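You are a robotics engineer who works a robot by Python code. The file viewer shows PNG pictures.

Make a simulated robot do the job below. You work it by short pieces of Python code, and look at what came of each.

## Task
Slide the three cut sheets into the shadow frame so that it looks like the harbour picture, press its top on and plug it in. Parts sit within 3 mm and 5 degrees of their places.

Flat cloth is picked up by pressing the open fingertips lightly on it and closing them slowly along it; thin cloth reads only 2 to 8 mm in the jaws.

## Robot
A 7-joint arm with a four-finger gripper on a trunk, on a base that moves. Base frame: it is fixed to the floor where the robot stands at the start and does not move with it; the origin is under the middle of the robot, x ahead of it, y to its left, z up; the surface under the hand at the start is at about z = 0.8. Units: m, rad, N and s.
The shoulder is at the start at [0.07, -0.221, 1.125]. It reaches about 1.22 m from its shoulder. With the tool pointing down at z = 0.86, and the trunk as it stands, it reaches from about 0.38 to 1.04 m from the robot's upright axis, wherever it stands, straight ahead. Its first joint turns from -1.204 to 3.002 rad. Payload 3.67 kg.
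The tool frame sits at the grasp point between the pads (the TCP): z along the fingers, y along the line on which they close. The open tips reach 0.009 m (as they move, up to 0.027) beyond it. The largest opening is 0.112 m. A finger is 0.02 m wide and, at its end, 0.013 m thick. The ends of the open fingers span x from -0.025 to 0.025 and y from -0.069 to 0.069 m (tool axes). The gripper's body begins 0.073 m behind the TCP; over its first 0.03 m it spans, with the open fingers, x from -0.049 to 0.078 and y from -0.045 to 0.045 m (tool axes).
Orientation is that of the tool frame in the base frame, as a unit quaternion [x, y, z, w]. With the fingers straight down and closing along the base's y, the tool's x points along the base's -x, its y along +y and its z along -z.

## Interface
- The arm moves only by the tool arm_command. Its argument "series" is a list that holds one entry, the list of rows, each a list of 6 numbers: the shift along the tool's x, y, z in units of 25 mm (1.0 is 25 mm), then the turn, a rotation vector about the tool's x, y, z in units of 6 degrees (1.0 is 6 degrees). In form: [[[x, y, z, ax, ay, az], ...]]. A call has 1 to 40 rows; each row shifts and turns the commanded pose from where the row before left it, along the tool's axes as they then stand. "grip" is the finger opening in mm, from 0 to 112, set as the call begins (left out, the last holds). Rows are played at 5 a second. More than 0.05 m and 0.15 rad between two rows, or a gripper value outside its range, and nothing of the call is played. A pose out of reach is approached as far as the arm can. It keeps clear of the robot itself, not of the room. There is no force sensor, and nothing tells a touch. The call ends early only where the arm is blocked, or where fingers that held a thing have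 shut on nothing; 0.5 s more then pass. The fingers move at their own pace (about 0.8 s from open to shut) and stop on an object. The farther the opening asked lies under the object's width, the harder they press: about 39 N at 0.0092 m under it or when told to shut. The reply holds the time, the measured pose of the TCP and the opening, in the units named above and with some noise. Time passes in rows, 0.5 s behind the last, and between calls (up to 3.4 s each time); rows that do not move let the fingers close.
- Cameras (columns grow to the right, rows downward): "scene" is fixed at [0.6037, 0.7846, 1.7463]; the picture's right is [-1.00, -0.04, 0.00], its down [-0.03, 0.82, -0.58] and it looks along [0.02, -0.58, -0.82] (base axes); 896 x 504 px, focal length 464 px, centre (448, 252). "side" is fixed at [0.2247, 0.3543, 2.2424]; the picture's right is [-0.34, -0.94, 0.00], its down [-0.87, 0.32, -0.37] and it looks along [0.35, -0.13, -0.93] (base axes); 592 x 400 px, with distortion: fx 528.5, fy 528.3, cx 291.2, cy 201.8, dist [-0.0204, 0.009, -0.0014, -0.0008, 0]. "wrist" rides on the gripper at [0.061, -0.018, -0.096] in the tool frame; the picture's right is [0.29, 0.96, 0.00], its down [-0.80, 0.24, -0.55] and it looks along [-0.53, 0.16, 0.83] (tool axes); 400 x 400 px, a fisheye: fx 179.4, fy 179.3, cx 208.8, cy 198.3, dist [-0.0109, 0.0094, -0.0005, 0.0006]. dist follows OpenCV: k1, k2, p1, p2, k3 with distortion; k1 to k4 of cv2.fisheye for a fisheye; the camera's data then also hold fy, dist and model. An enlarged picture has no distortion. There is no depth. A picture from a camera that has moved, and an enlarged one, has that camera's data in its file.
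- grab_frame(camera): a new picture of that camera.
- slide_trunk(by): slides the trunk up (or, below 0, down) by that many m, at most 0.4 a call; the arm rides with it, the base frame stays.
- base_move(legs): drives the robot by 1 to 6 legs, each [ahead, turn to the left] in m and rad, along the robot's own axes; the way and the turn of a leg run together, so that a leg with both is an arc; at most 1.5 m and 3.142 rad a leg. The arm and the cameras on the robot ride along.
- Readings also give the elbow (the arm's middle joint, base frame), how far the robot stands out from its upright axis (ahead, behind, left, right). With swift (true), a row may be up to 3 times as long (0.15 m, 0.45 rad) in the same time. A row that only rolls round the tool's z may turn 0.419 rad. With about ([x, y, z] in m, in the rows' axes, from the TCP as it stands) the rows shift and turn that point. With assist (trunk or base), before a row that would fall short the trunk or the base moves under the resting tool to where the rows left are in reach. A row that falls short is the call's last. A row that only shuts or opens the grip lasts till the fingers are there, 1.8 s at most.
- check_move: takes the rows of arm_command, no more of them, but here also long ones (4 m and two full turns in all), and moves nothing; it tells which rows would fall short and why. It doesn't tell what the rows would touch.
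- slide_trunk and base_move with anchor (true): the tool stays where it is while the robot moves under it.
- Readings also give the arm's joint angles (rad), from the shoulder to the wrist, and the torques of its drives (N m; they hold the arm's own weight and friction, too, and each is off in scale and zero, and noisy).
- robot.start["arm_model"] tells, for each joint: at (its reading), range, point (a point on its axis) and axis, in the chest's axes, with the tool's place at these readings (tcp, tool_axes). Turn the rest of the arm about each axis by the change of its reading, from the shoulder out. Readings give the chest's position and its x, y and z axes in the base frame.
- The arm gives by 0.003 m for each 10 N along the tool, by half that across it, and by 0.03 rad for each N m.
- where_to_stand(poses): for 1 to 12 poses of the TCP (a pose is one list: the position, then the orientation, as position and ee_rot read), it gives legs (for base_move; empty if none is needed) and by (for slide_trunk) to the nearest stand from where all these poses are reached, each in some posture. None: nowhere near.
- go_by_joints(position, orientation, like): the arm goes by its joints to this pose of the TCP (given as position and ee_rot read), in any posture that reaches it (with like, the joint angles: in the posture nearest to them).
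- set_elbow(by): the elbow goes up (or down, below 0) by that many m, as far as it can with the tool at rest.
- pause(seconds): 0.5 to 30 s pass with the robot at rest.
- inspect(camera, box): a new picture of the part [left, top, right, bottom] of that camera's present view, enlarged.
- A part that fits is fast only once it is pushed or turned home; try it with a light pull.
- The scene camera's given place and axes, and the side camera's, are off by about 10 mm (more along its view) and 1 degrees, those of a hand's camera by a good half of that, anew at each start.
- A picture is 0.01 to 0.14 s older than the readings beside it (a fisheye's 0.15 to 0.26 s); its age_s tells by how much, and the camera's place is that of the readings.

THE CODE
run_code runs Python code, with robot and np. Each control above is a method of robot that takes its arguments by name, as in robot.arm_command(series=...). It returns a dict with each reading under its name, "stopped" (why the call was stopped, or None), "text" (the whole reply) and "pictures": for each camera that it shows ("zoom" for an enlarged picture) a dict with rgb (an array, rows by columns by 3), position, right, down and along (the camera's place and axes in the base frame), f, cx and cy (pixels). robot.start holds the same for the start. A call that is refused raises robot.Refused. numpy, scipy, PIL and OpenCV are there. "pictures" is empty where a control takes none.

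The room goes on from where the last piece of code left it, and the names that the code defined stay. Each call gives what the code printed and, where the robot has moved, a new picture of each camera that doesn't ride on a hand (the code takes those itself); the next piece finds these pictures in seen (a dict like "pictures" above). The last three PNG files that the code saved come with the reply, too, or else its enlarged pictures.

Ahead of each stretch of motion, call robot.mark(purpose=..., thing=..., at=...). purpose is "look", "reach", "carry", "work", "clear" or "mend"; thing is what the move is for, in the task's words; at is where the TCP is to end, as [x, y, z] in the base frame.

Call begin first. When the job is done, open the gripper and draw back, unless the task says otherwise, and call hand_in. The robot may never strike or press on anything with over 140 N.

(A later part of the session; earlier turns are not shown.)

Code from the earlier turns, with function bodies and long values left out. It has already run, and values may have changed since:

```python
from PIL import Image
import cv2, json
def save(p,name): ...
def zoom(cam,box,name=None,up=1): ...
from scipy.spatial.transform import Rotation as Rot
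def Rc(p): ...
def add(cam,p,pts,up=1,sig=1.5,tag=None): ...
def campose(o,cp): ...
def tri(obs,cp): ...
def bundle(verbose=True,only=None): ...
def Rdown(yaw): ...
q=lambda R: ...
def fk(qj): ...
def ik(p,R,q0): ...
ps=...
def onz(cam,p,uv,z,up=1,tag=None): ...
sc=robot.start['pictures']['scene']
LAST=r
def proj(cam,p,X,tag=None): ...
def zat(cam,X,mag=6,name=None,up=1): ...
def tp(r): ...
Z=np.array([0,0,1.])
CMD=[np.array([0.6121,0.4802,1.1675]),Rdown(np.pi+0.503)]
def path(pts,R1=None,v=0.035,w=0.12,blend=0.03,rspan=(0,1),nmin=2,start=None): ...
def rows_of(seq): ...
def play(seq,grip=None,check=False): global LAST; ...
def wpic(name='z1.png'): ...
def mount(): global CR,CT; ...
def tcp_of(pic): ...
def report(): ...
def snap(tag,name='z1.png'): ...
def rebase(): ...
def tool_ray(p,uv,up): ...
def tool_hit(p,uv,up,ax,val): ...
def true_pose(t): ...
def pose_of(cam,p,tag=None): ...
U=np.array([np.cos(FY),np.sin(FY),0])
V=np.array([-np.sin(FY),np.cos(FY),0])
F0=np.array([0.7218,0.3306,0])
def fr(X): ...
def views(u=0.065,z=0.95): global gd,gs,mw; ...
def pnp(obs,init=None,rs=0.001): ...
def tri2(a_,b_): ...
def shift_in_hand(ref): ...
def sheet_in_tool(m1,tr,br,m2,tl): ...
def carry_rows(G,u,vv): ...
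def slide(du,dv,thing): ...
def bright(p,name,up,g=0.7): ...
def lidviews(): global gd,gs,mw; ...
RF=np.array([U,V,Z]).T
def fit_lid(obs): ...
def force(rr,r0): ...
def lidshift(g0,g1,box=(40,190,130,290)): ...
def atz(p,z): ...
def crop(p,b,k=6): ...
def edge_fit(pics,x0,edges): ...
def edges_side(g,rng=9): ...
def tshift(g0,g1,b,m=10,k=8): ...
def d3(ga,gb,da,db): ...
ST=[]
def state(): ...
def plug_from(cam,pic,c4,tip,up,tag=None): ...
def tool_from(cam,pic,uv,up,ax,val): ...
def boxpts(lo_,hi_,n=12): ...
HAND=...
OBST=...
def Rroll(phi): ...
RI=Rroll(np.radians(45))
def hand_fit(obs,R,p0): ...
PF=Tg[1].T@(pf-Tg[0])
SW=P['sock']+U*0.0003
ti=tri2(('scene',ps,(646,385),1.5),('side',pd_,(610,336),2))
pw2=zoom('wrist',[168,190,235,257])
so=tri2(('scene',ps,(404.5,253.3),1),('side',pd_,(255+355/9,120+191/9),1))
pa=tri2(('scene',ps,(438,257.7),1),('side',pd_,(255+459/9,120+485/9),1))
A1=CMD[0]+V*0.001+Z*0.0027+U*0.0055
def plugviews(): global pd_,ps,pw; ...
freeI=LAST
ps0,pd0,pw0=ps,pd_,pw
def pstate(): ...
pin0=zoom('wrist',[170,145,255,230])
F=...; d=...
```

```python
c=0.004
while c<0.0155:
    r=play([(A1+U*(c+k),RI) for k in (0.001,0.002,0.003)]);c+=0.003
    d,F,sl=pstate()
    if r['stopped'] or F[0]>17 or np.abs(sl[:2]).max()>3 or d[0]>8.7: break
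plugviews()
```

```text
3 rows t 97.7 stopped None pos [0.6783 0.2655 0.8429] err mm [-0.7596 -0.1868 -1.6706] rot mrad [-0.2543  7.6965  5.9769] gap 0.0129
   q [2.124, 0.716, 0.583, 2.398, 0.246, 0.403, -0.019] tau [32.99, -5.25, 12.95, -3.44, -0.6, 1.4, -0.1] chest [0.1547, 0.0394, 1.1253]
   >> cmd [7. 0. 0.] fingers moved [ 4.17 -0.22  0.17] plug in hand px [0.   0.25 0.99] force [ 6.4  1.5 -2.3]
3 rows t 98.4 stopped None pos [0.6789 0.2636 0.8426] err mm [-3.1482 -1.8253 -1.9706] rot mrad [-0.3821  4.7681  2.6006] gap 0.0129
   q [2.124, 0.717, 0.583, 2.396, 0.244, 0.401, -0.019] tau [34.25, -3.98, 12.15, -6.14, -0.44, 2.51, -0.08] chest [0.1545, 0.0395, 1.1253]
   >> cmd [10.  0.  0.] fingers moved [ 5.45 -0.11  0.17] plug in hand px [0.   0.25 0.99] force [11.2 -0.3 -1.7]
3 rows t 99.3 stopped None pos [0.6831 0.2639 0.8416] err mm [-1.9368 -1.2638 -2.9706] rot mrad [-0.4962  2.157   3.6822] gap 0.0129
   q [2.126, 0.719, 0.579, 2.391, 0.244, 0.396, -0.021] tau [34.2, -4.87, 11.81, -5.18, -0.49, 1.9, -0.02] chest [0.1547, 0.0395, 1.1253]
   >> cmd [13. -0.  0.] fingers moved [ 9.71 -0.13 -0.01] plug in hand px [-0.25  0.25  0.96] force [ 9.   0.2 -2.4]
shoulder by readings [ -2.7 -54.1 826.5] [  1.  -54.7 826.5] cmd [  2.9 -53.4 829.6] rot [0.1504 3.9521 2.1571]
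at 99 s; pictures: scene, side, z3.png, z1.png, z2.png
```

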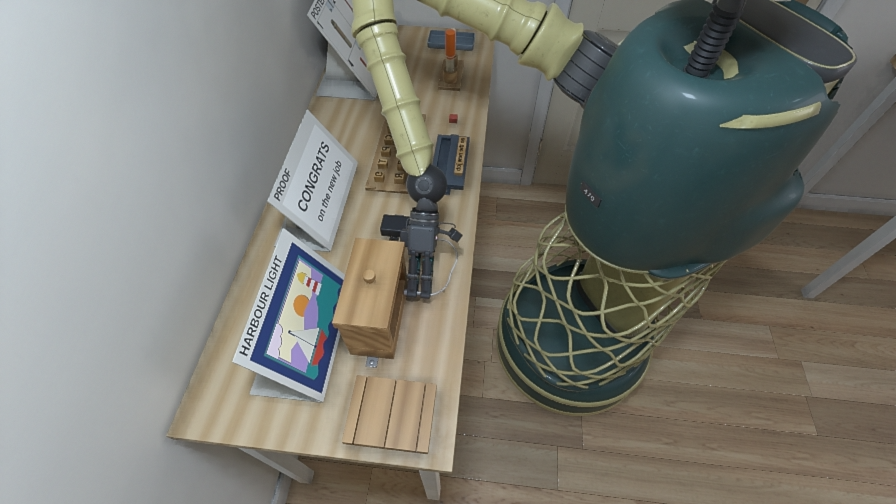

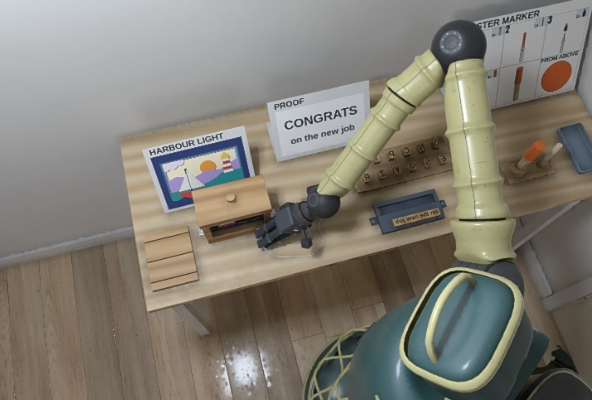

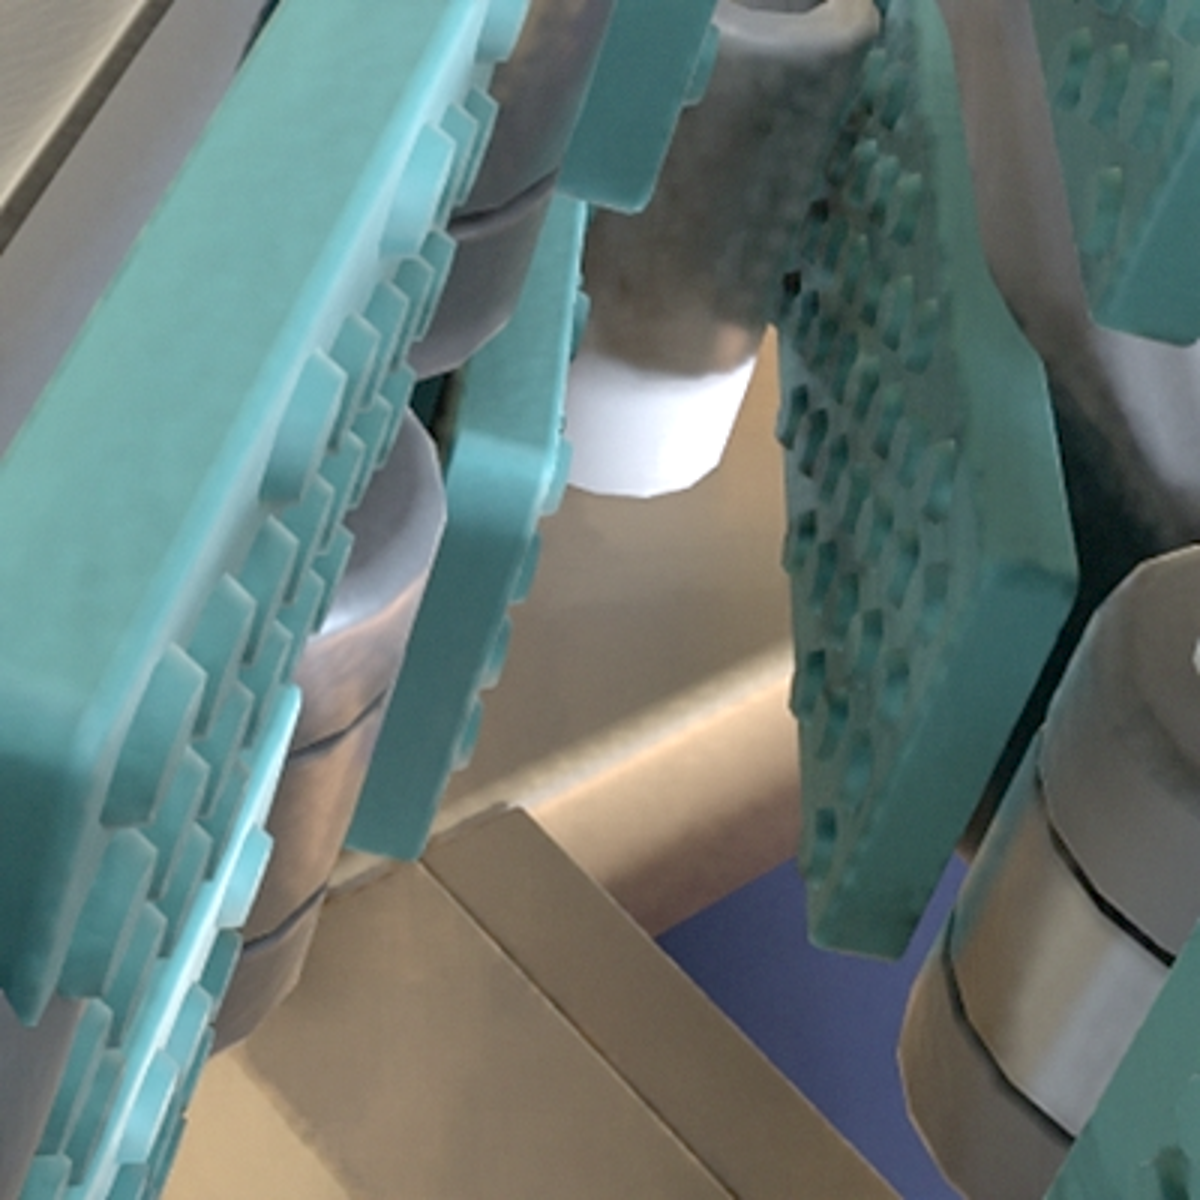

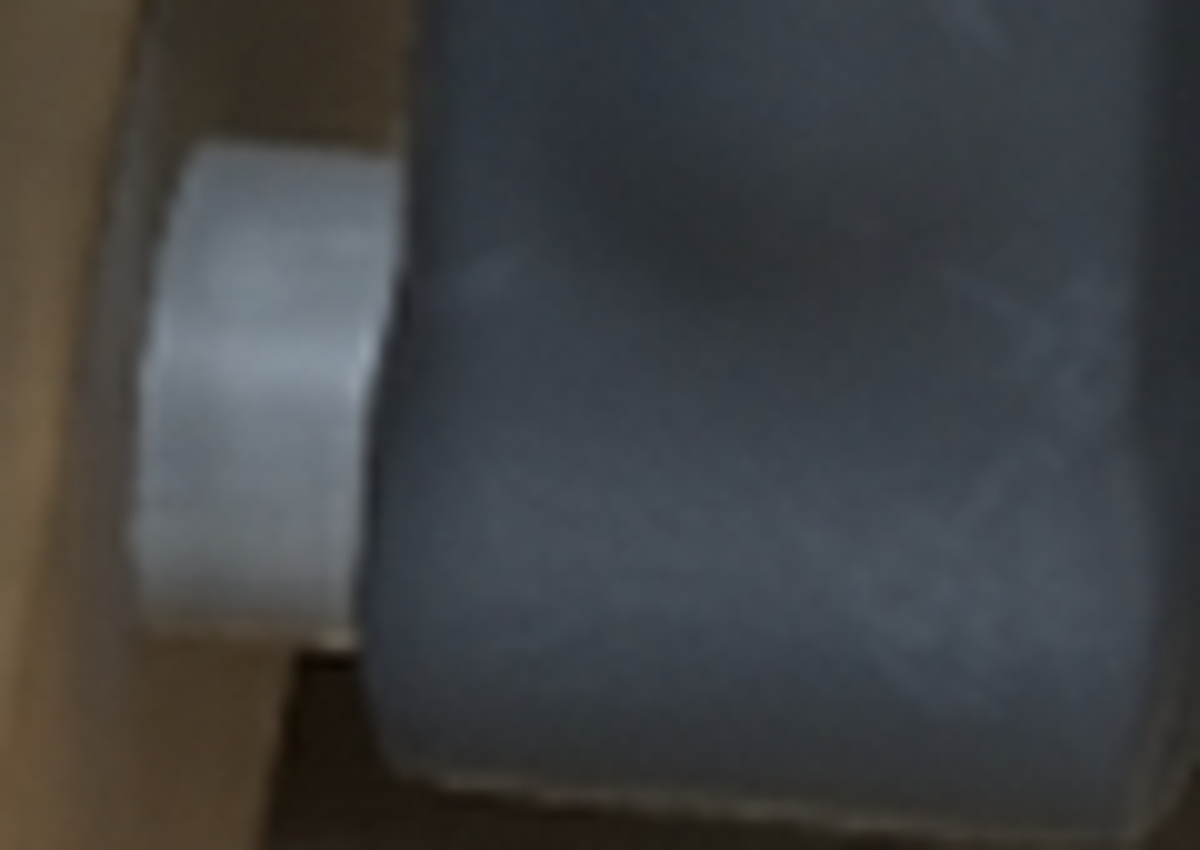

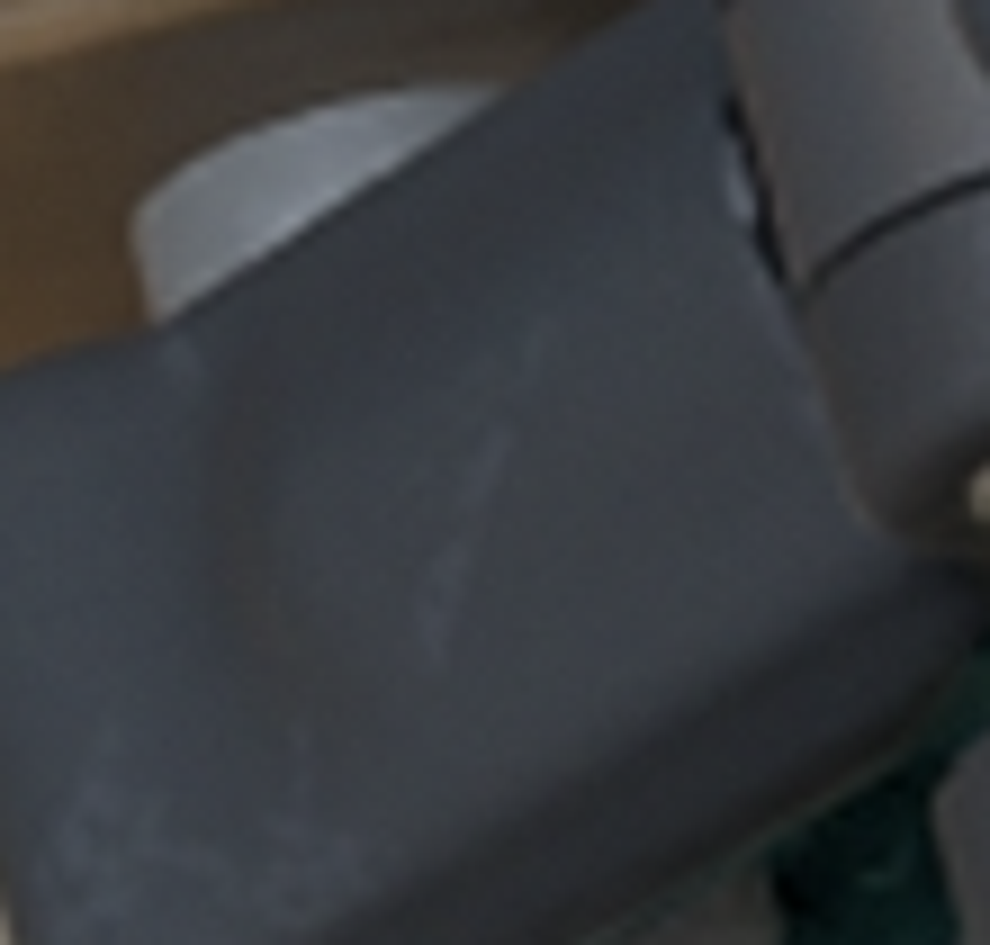

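```python
r=play([(A1+U*k,RI) for k in (0.0142,0.0152,0.0155)]);pstate()
r=play([(A1+U*k,RI) for k in (0.014,0.012,0.0105,0.0097)]);pstate()
r=play([(A1+U*k,RI) for k in (0.0091,0.0086,0.0084)]);pstate()
w=wpic()
gA=zoom('scene',[320,225,450,365],'z2.png',1.5);gB=zat('side',F0+Z*0.9,5,'z3.png',2)
```

```text
3 rows t 100.0 stopped None pos [0.6831 0.2639 0.8416] err mm [-4.4272 -1.0459 -2.9706] rot mrad [-0.3821  4.7681  2.6006] gap 0.0129
   q [2.126, 0.721, 0.578, 2.389, 0.244, 0.391, -0.021] tau [34.95, -3.48, 11.22, -7.09, -0.41, 2.97, -0.03] chest [0.1544, 0.0395, 1.1253]
   >> cmd [15.5  0.   0. ] fingers moved [ 9.77 -0.2   0.04] plug in hand px [-0.25  0.25  0.96] force [13.2 -2.2 -1.2]
4 rows t 101.0 stopped None pos [0.6829 0.2642 0.8414] err mm [ 1.1507 -1.2514 -3.1706] rot mrad [-0.5571  0.7586 -3.386 ] gap 0.0129
   q [2.124, 0.717, 0.583, 2.395, 0.243, 0.41, -0.019] tau [31.5, -6.65, 13.23, 1.46, -0.42, -0.36, -0.12] chest [0.1552, 0.0391, 1.1251]
   >> cmd [9.7 0.  0. ] fingers moved [ 9.64  0.1  -0.28] plug in hand px [-0.25  0.25  0.95] force [-1.  -0.3 -1.9]
3 rows t 101.7 stopped None pos [0.6829 0.2642 0.8413] err mm [ 2.4457 -1.3647 -3.2706] rot mrad [ 1.0606 -4.542  -1.1893] gap 0.0129
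   q [2.122, 0.719, 0.583, 2.395, 0.241, 0.412, -0.019] tau [30.56, -6.99, 12.7, 2.29, -0.4, -0.75, -0.03] chest [0.1553, 0.039, 1.1251]
   >> cmd [8.4 0.  0. ] fingers moved [ 9.59  0.07 -0.45] plug in hand px [-0.25  0.25  0.95] force [-2.5 -0.1 -3.3]
at 102 s; pictures: scene, side, z1.png, z2.png, z3.png
```

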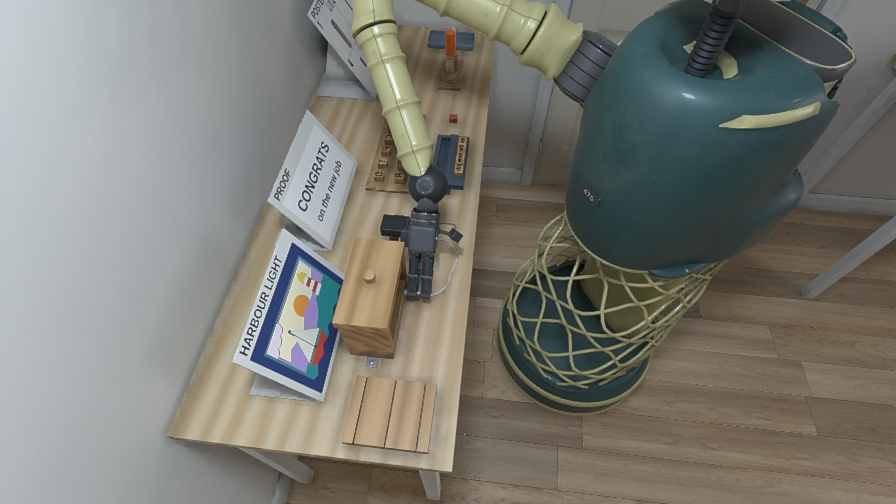

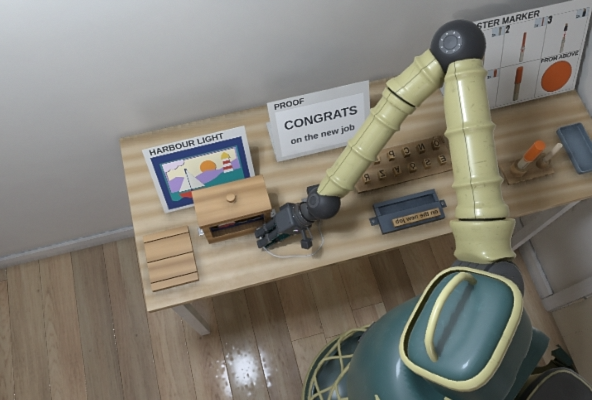

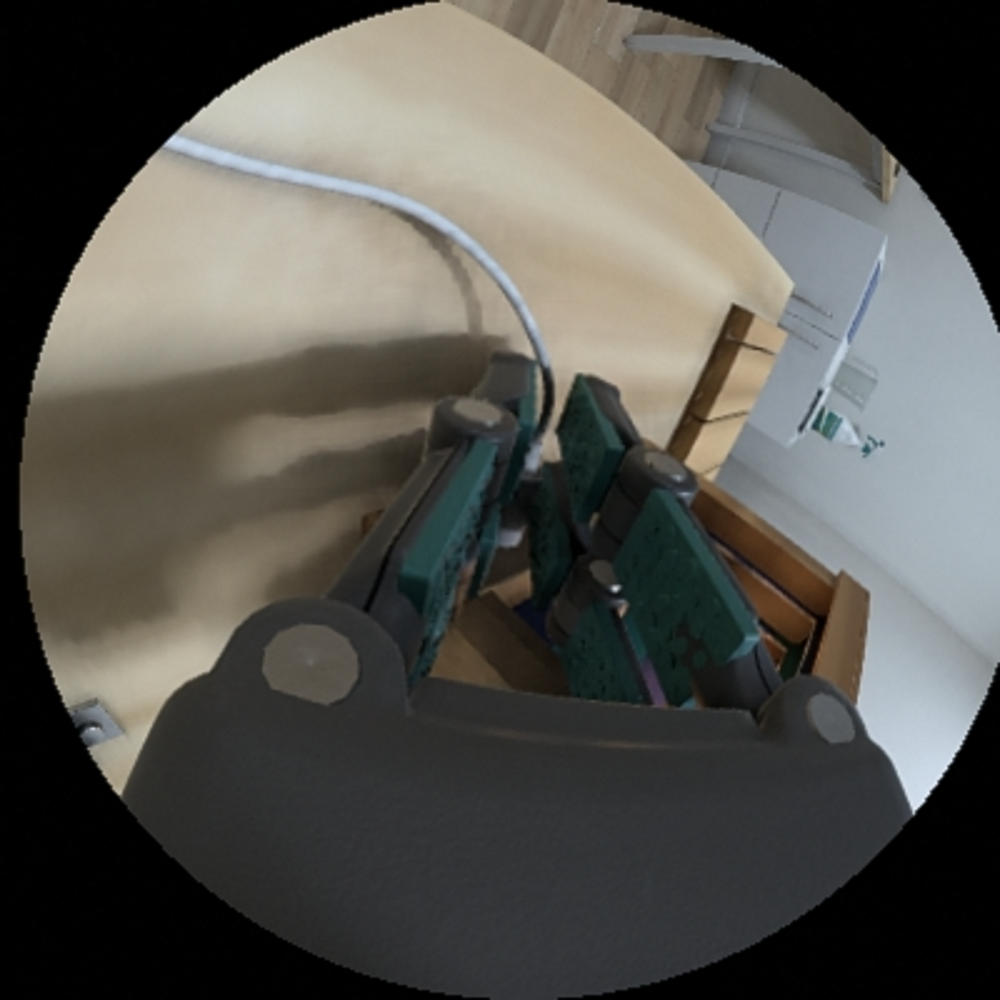

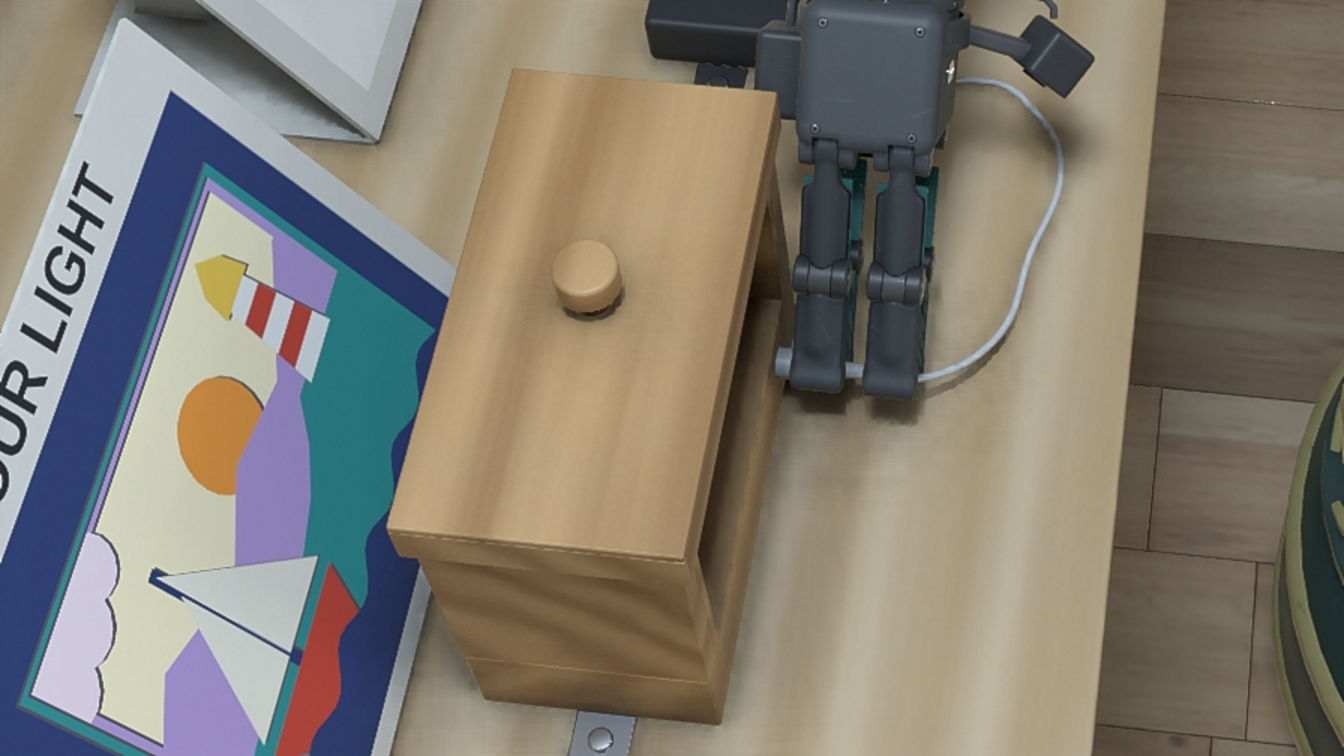

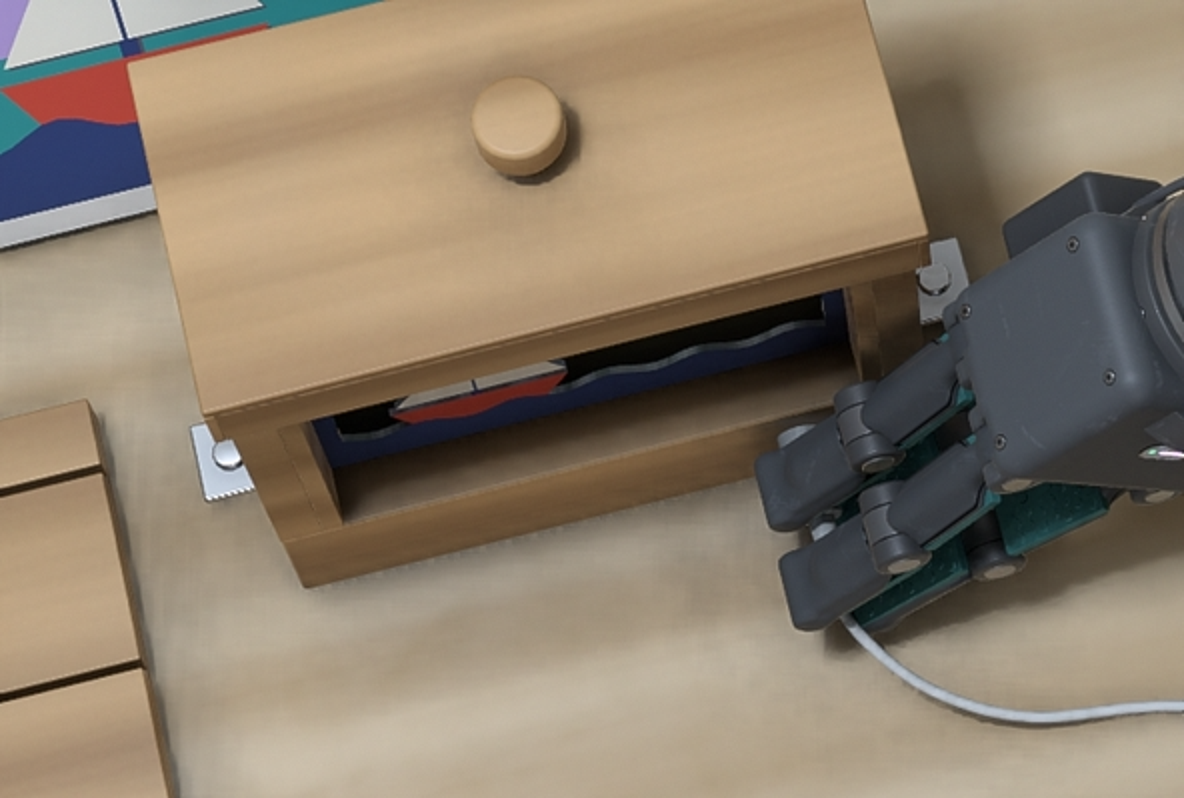

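```python
N=A1+U*0.0102-Z*0.0005
play([(N,RI)])
out1=N-RI[:,2]*0.035-U*0.003;out2=N-RI[:,2]*0.08-U*0.075+Z*0.03
robot.mark(purpose='clear',thing='plug',at=[float(x) for x in out2])
seq=[(N,RI)]*3+[(N-RI[:,2]*0.003,RI)]
seq+=path([out1,out2],v=0.025,blend=0.015,start=seq[-1])
r=play(seq,grip=26,check=True)
w=wpic()
gA=zoom('scene',[340,215,480,345],'z2.png',1.5);gB=zat('side',F0+U*0.02+Z*0.9,5,'z3.png',2)
print('lid edges',edges_side(zat('side',F0+U*0.045+Z*0.95,6)),'on the seat',edges_side(ST[-1][1]))
```

```text
1 rows t 102.1 stopped None pos [0.6829 0.2641 0.8413] err mm [ 0.6526 -1.3079 -2.7706] rot mrad [ 1.0606 -4.542  -1.1893] gap 0.0129
   q [2.122, 0.719, 0.583, 2.395, 0.239, 0.412, -0.019] tau [29.52, -7.4, 11.33, -0.07, -0.08, -0.19, 0.09] chest [0.155, 0.039, 1.1252]
would fall short: row 9, 10, 11, 12 (row 9: joint 4 at its end (1 is at the shoulder); short by 0.024 m and 0.0 rad; the last pose is in reach with the trunk moved by 0.2 m; with assist the robot looks for a place from which the rows are in reach)
Traceback (most recent call last):
  File "code71", line 7, in <module>
    r=play(seq,grip=26,check=True)
  File "code14", line 34, in play
    if 'every row' not in t: print(t);raise RuntimeError('short')
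                                      ^^^^^^^^^^^^^^^^^^^^^^^^^^^
RuntimeError: short
at 102 s; pictures: scene, side
```

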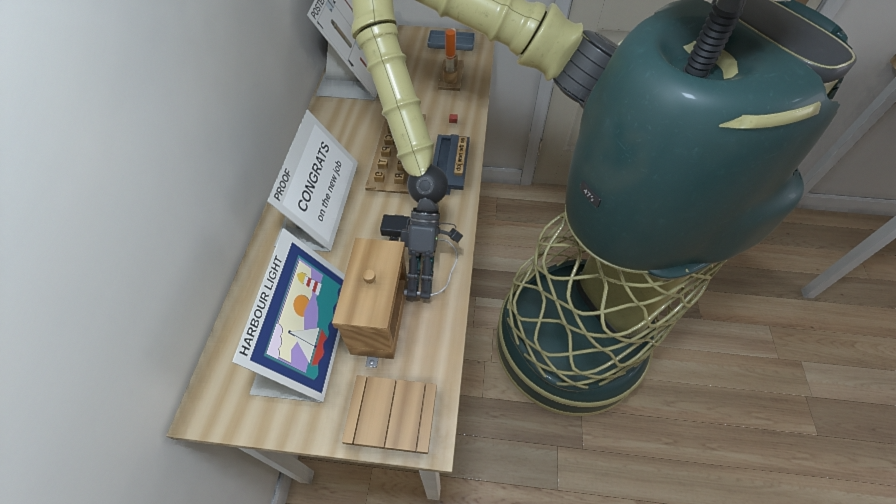

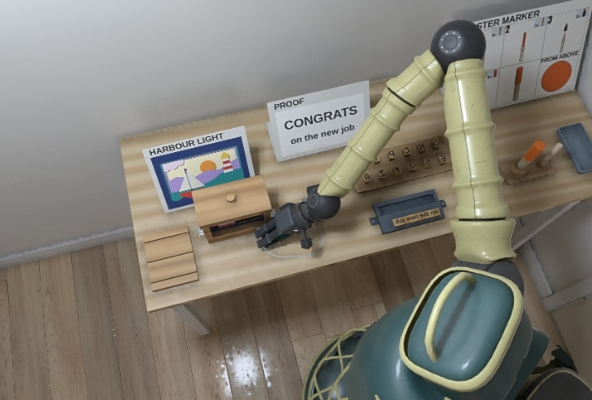

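```python
out1=N-RI[:,2]*0.030-U*0.003;out2=F0-U*0.125-V*0.04+Z*0.905
seq=[(N,RI)]*3+[(N-RI[:,2]*0.003,RI)]
seq+=path([out1,out2],Rroll(np.radians(15)),v=0.025,w=0.13,blend=0.014,rspan=(0.33,1),start=seq[-1])
cl=[]
for p,R in seq:
    X=(np.vstack(list(HAND.values()))@R.T+p-F0)@RF
    cl.append(min(float(np.min(np.linalg.norm(np.maximum(0,np.maximum(np.array(l)-X,X-np.array(h))),axis=1))) for l,h in OBST.values()))
print((np.array(cl)*1000).round(1));assert min(cl)>0.004
robot.mark(purpose='clear',thing='plug',at=[float(x) for x in out2])
r=play(seq,grip=26,check=True)
w=wpic()
gA=zoom('scene',[340,215,480,345],'z2.png',1.5);gB=zat('side',F0+U*0.02+Z*0.9,5,'z3.png',2)
print('lid edges',edges_side(zat('side',F0+U*0.045+Z*0.95,6)),'on the seat',edges_side(ST[-1][1]))
```

```text
[ 4.1  4.1  4.1  4.4  4.3  5.6 16.5 18.6 27.5 43.5 59.7 69.9 73.4]
13 rows t 105.8 stopped None pos [0.5935 0.2987 0.9032] err mm [-0.2894 -2.9467 -1.8   ] rot mrad [ 5.2602 -0.6411 -1.5871] gap 0.0262
   q [2.67, -0.154, 0.408, 2.358, 0.929, -0.105, 0.105] tau [26.22, 10.92, 0.86, -7.06, -0.09, -0.01, -0.09] chest [0.153, 0.039, 1.124]
lid edges [1.7, 0.7, -0.2, -0.2, 1.9] on the seat [1.7, 0.7, -0.4, 0.2, 1.9]
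at 106 s; pictures: scene, side, z1.png, z2.png, z3.png
```

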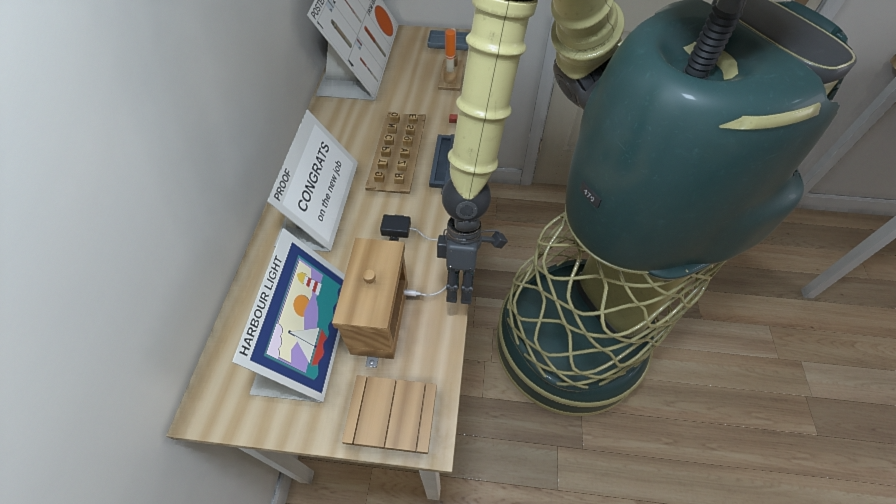

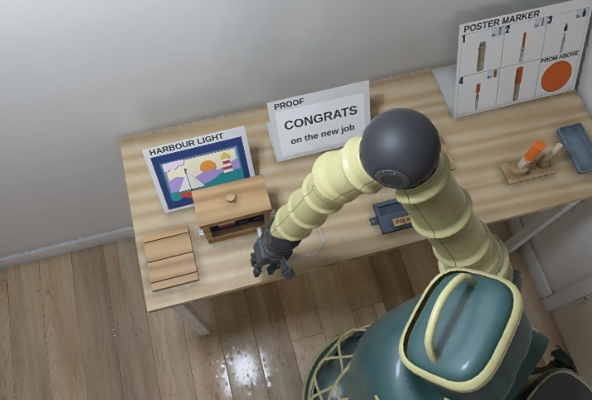

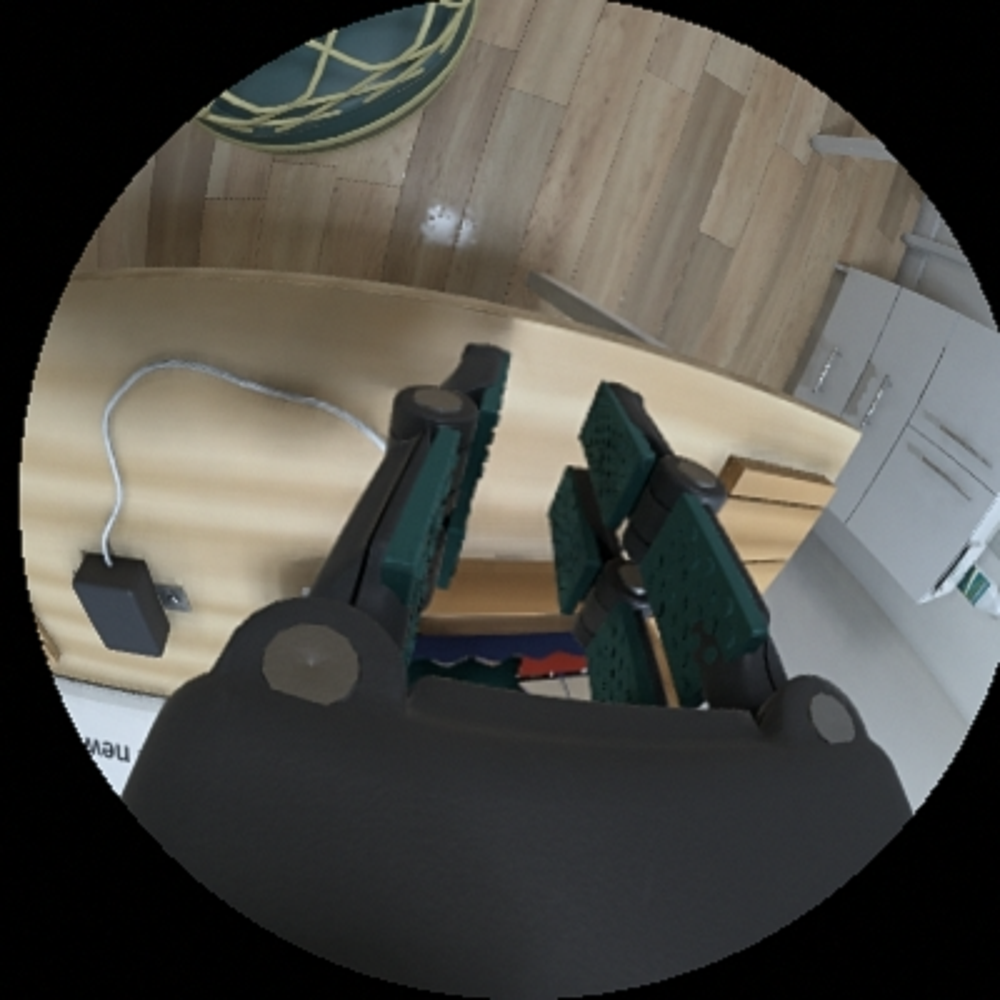

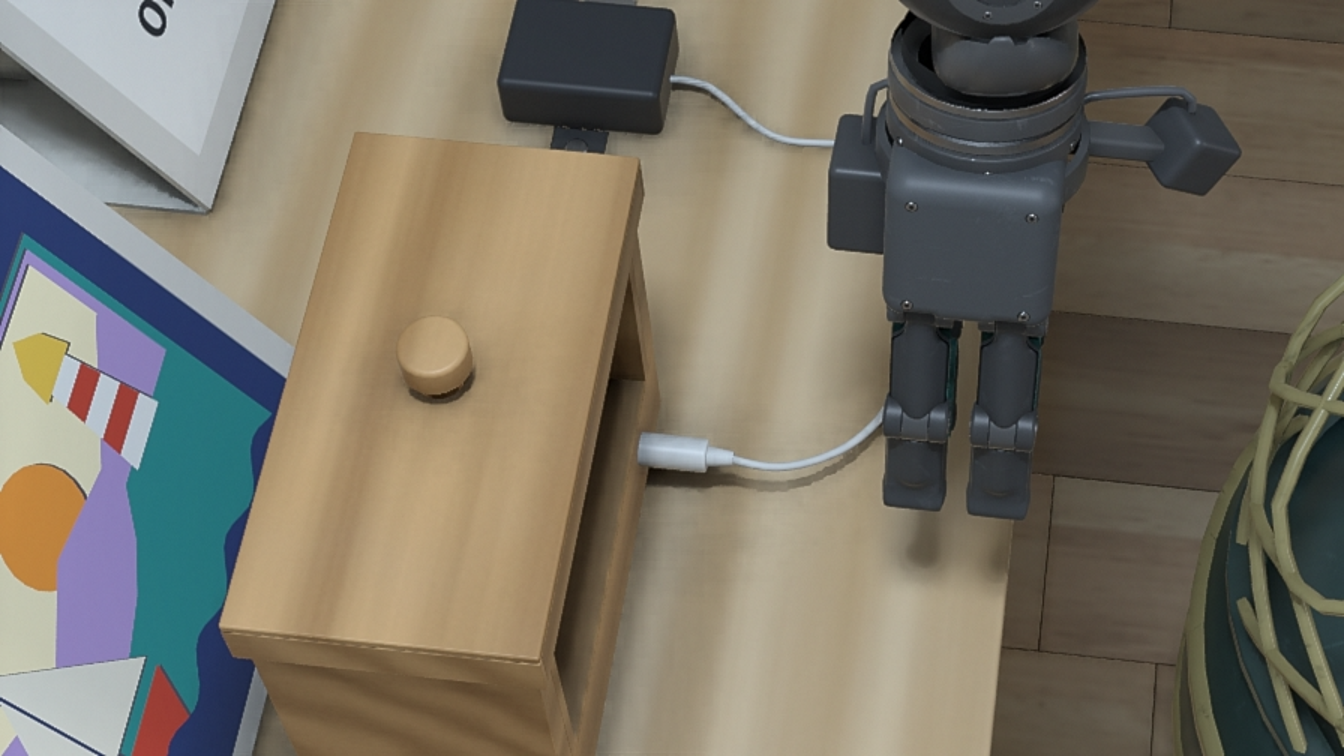

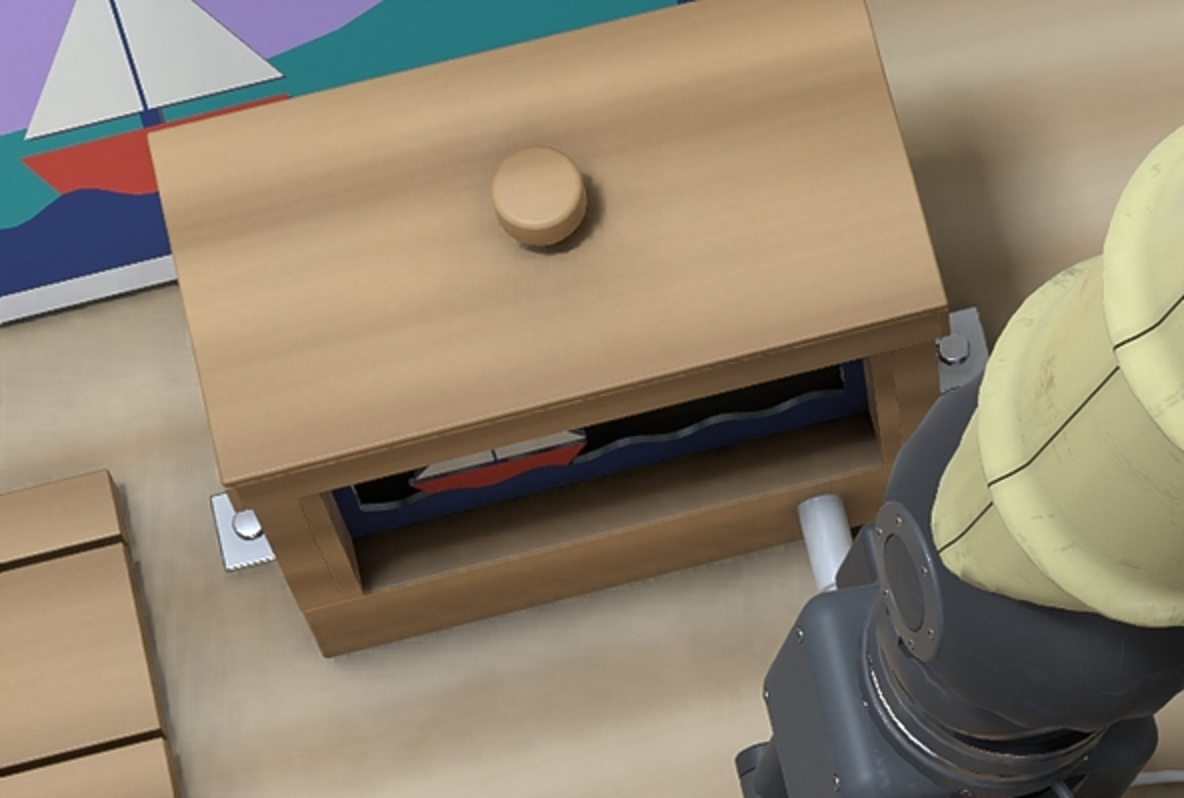

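```python
ps=zoom('scene',[370,262,450,322]);pd_=zoom('side',[232,216,286,252])
ims=[]
for cam,p,b in (('scene',ps,(385,215,545,305)),('side',pd_,(230,115,390,260))):
    k=6;im=crop(p,b,k).copy()
    for uu in (0,-0.026):
        X=np.array([so+U*uu+0.0065*(np.cos(t)*V+np.sin(t)*Z) for t in np.linspace(0,2*np.pi,24)])
        for u_,v_ in (proj(cam,p,X)-b[:2])*k: cv2.circle(im,(int(u_),int(v_)),2,(255,0,0),-1)
    ims.append(im)
Image.fromarray(np.vstack(ims)).save('z1.png')
now=robot.grab_frame(camera='scene')['pictures']['scene']['rgb']
Image.fromarray(np.hstack([sc['rgb'][:,160:520],now[:,160:520],np.clip(np.abs(now.astype(int)-sc['rgb'])*3,0,255).astype(np.uint8)[:,160:520]])).resize((1620,756)).save('z2.png')
```

```text
at 106 s; pictures: z1.png, z2.png
```

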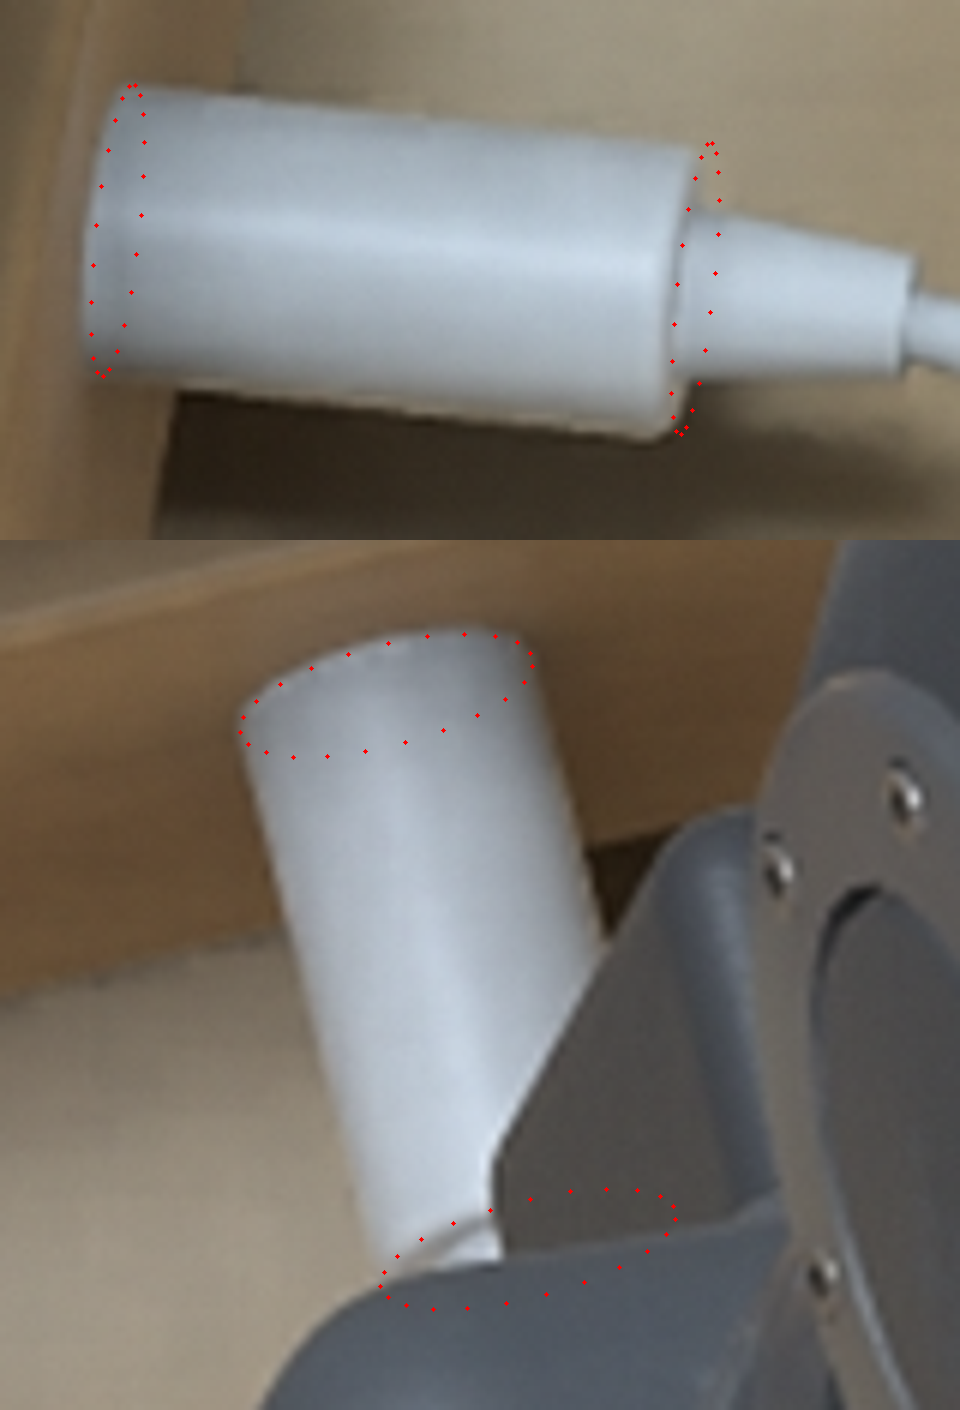

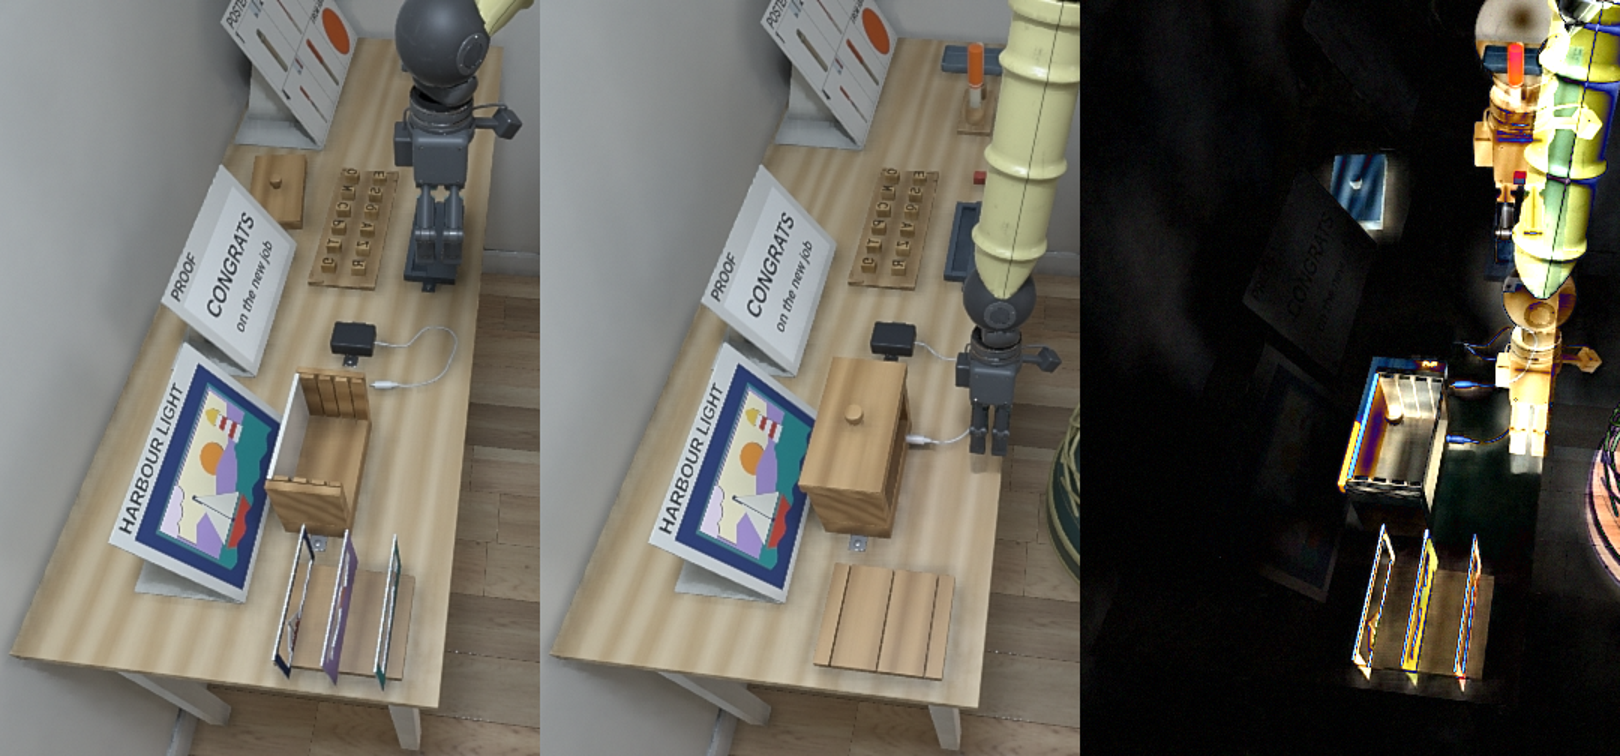

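Request:
hand_in()

```text
Handed in.
```

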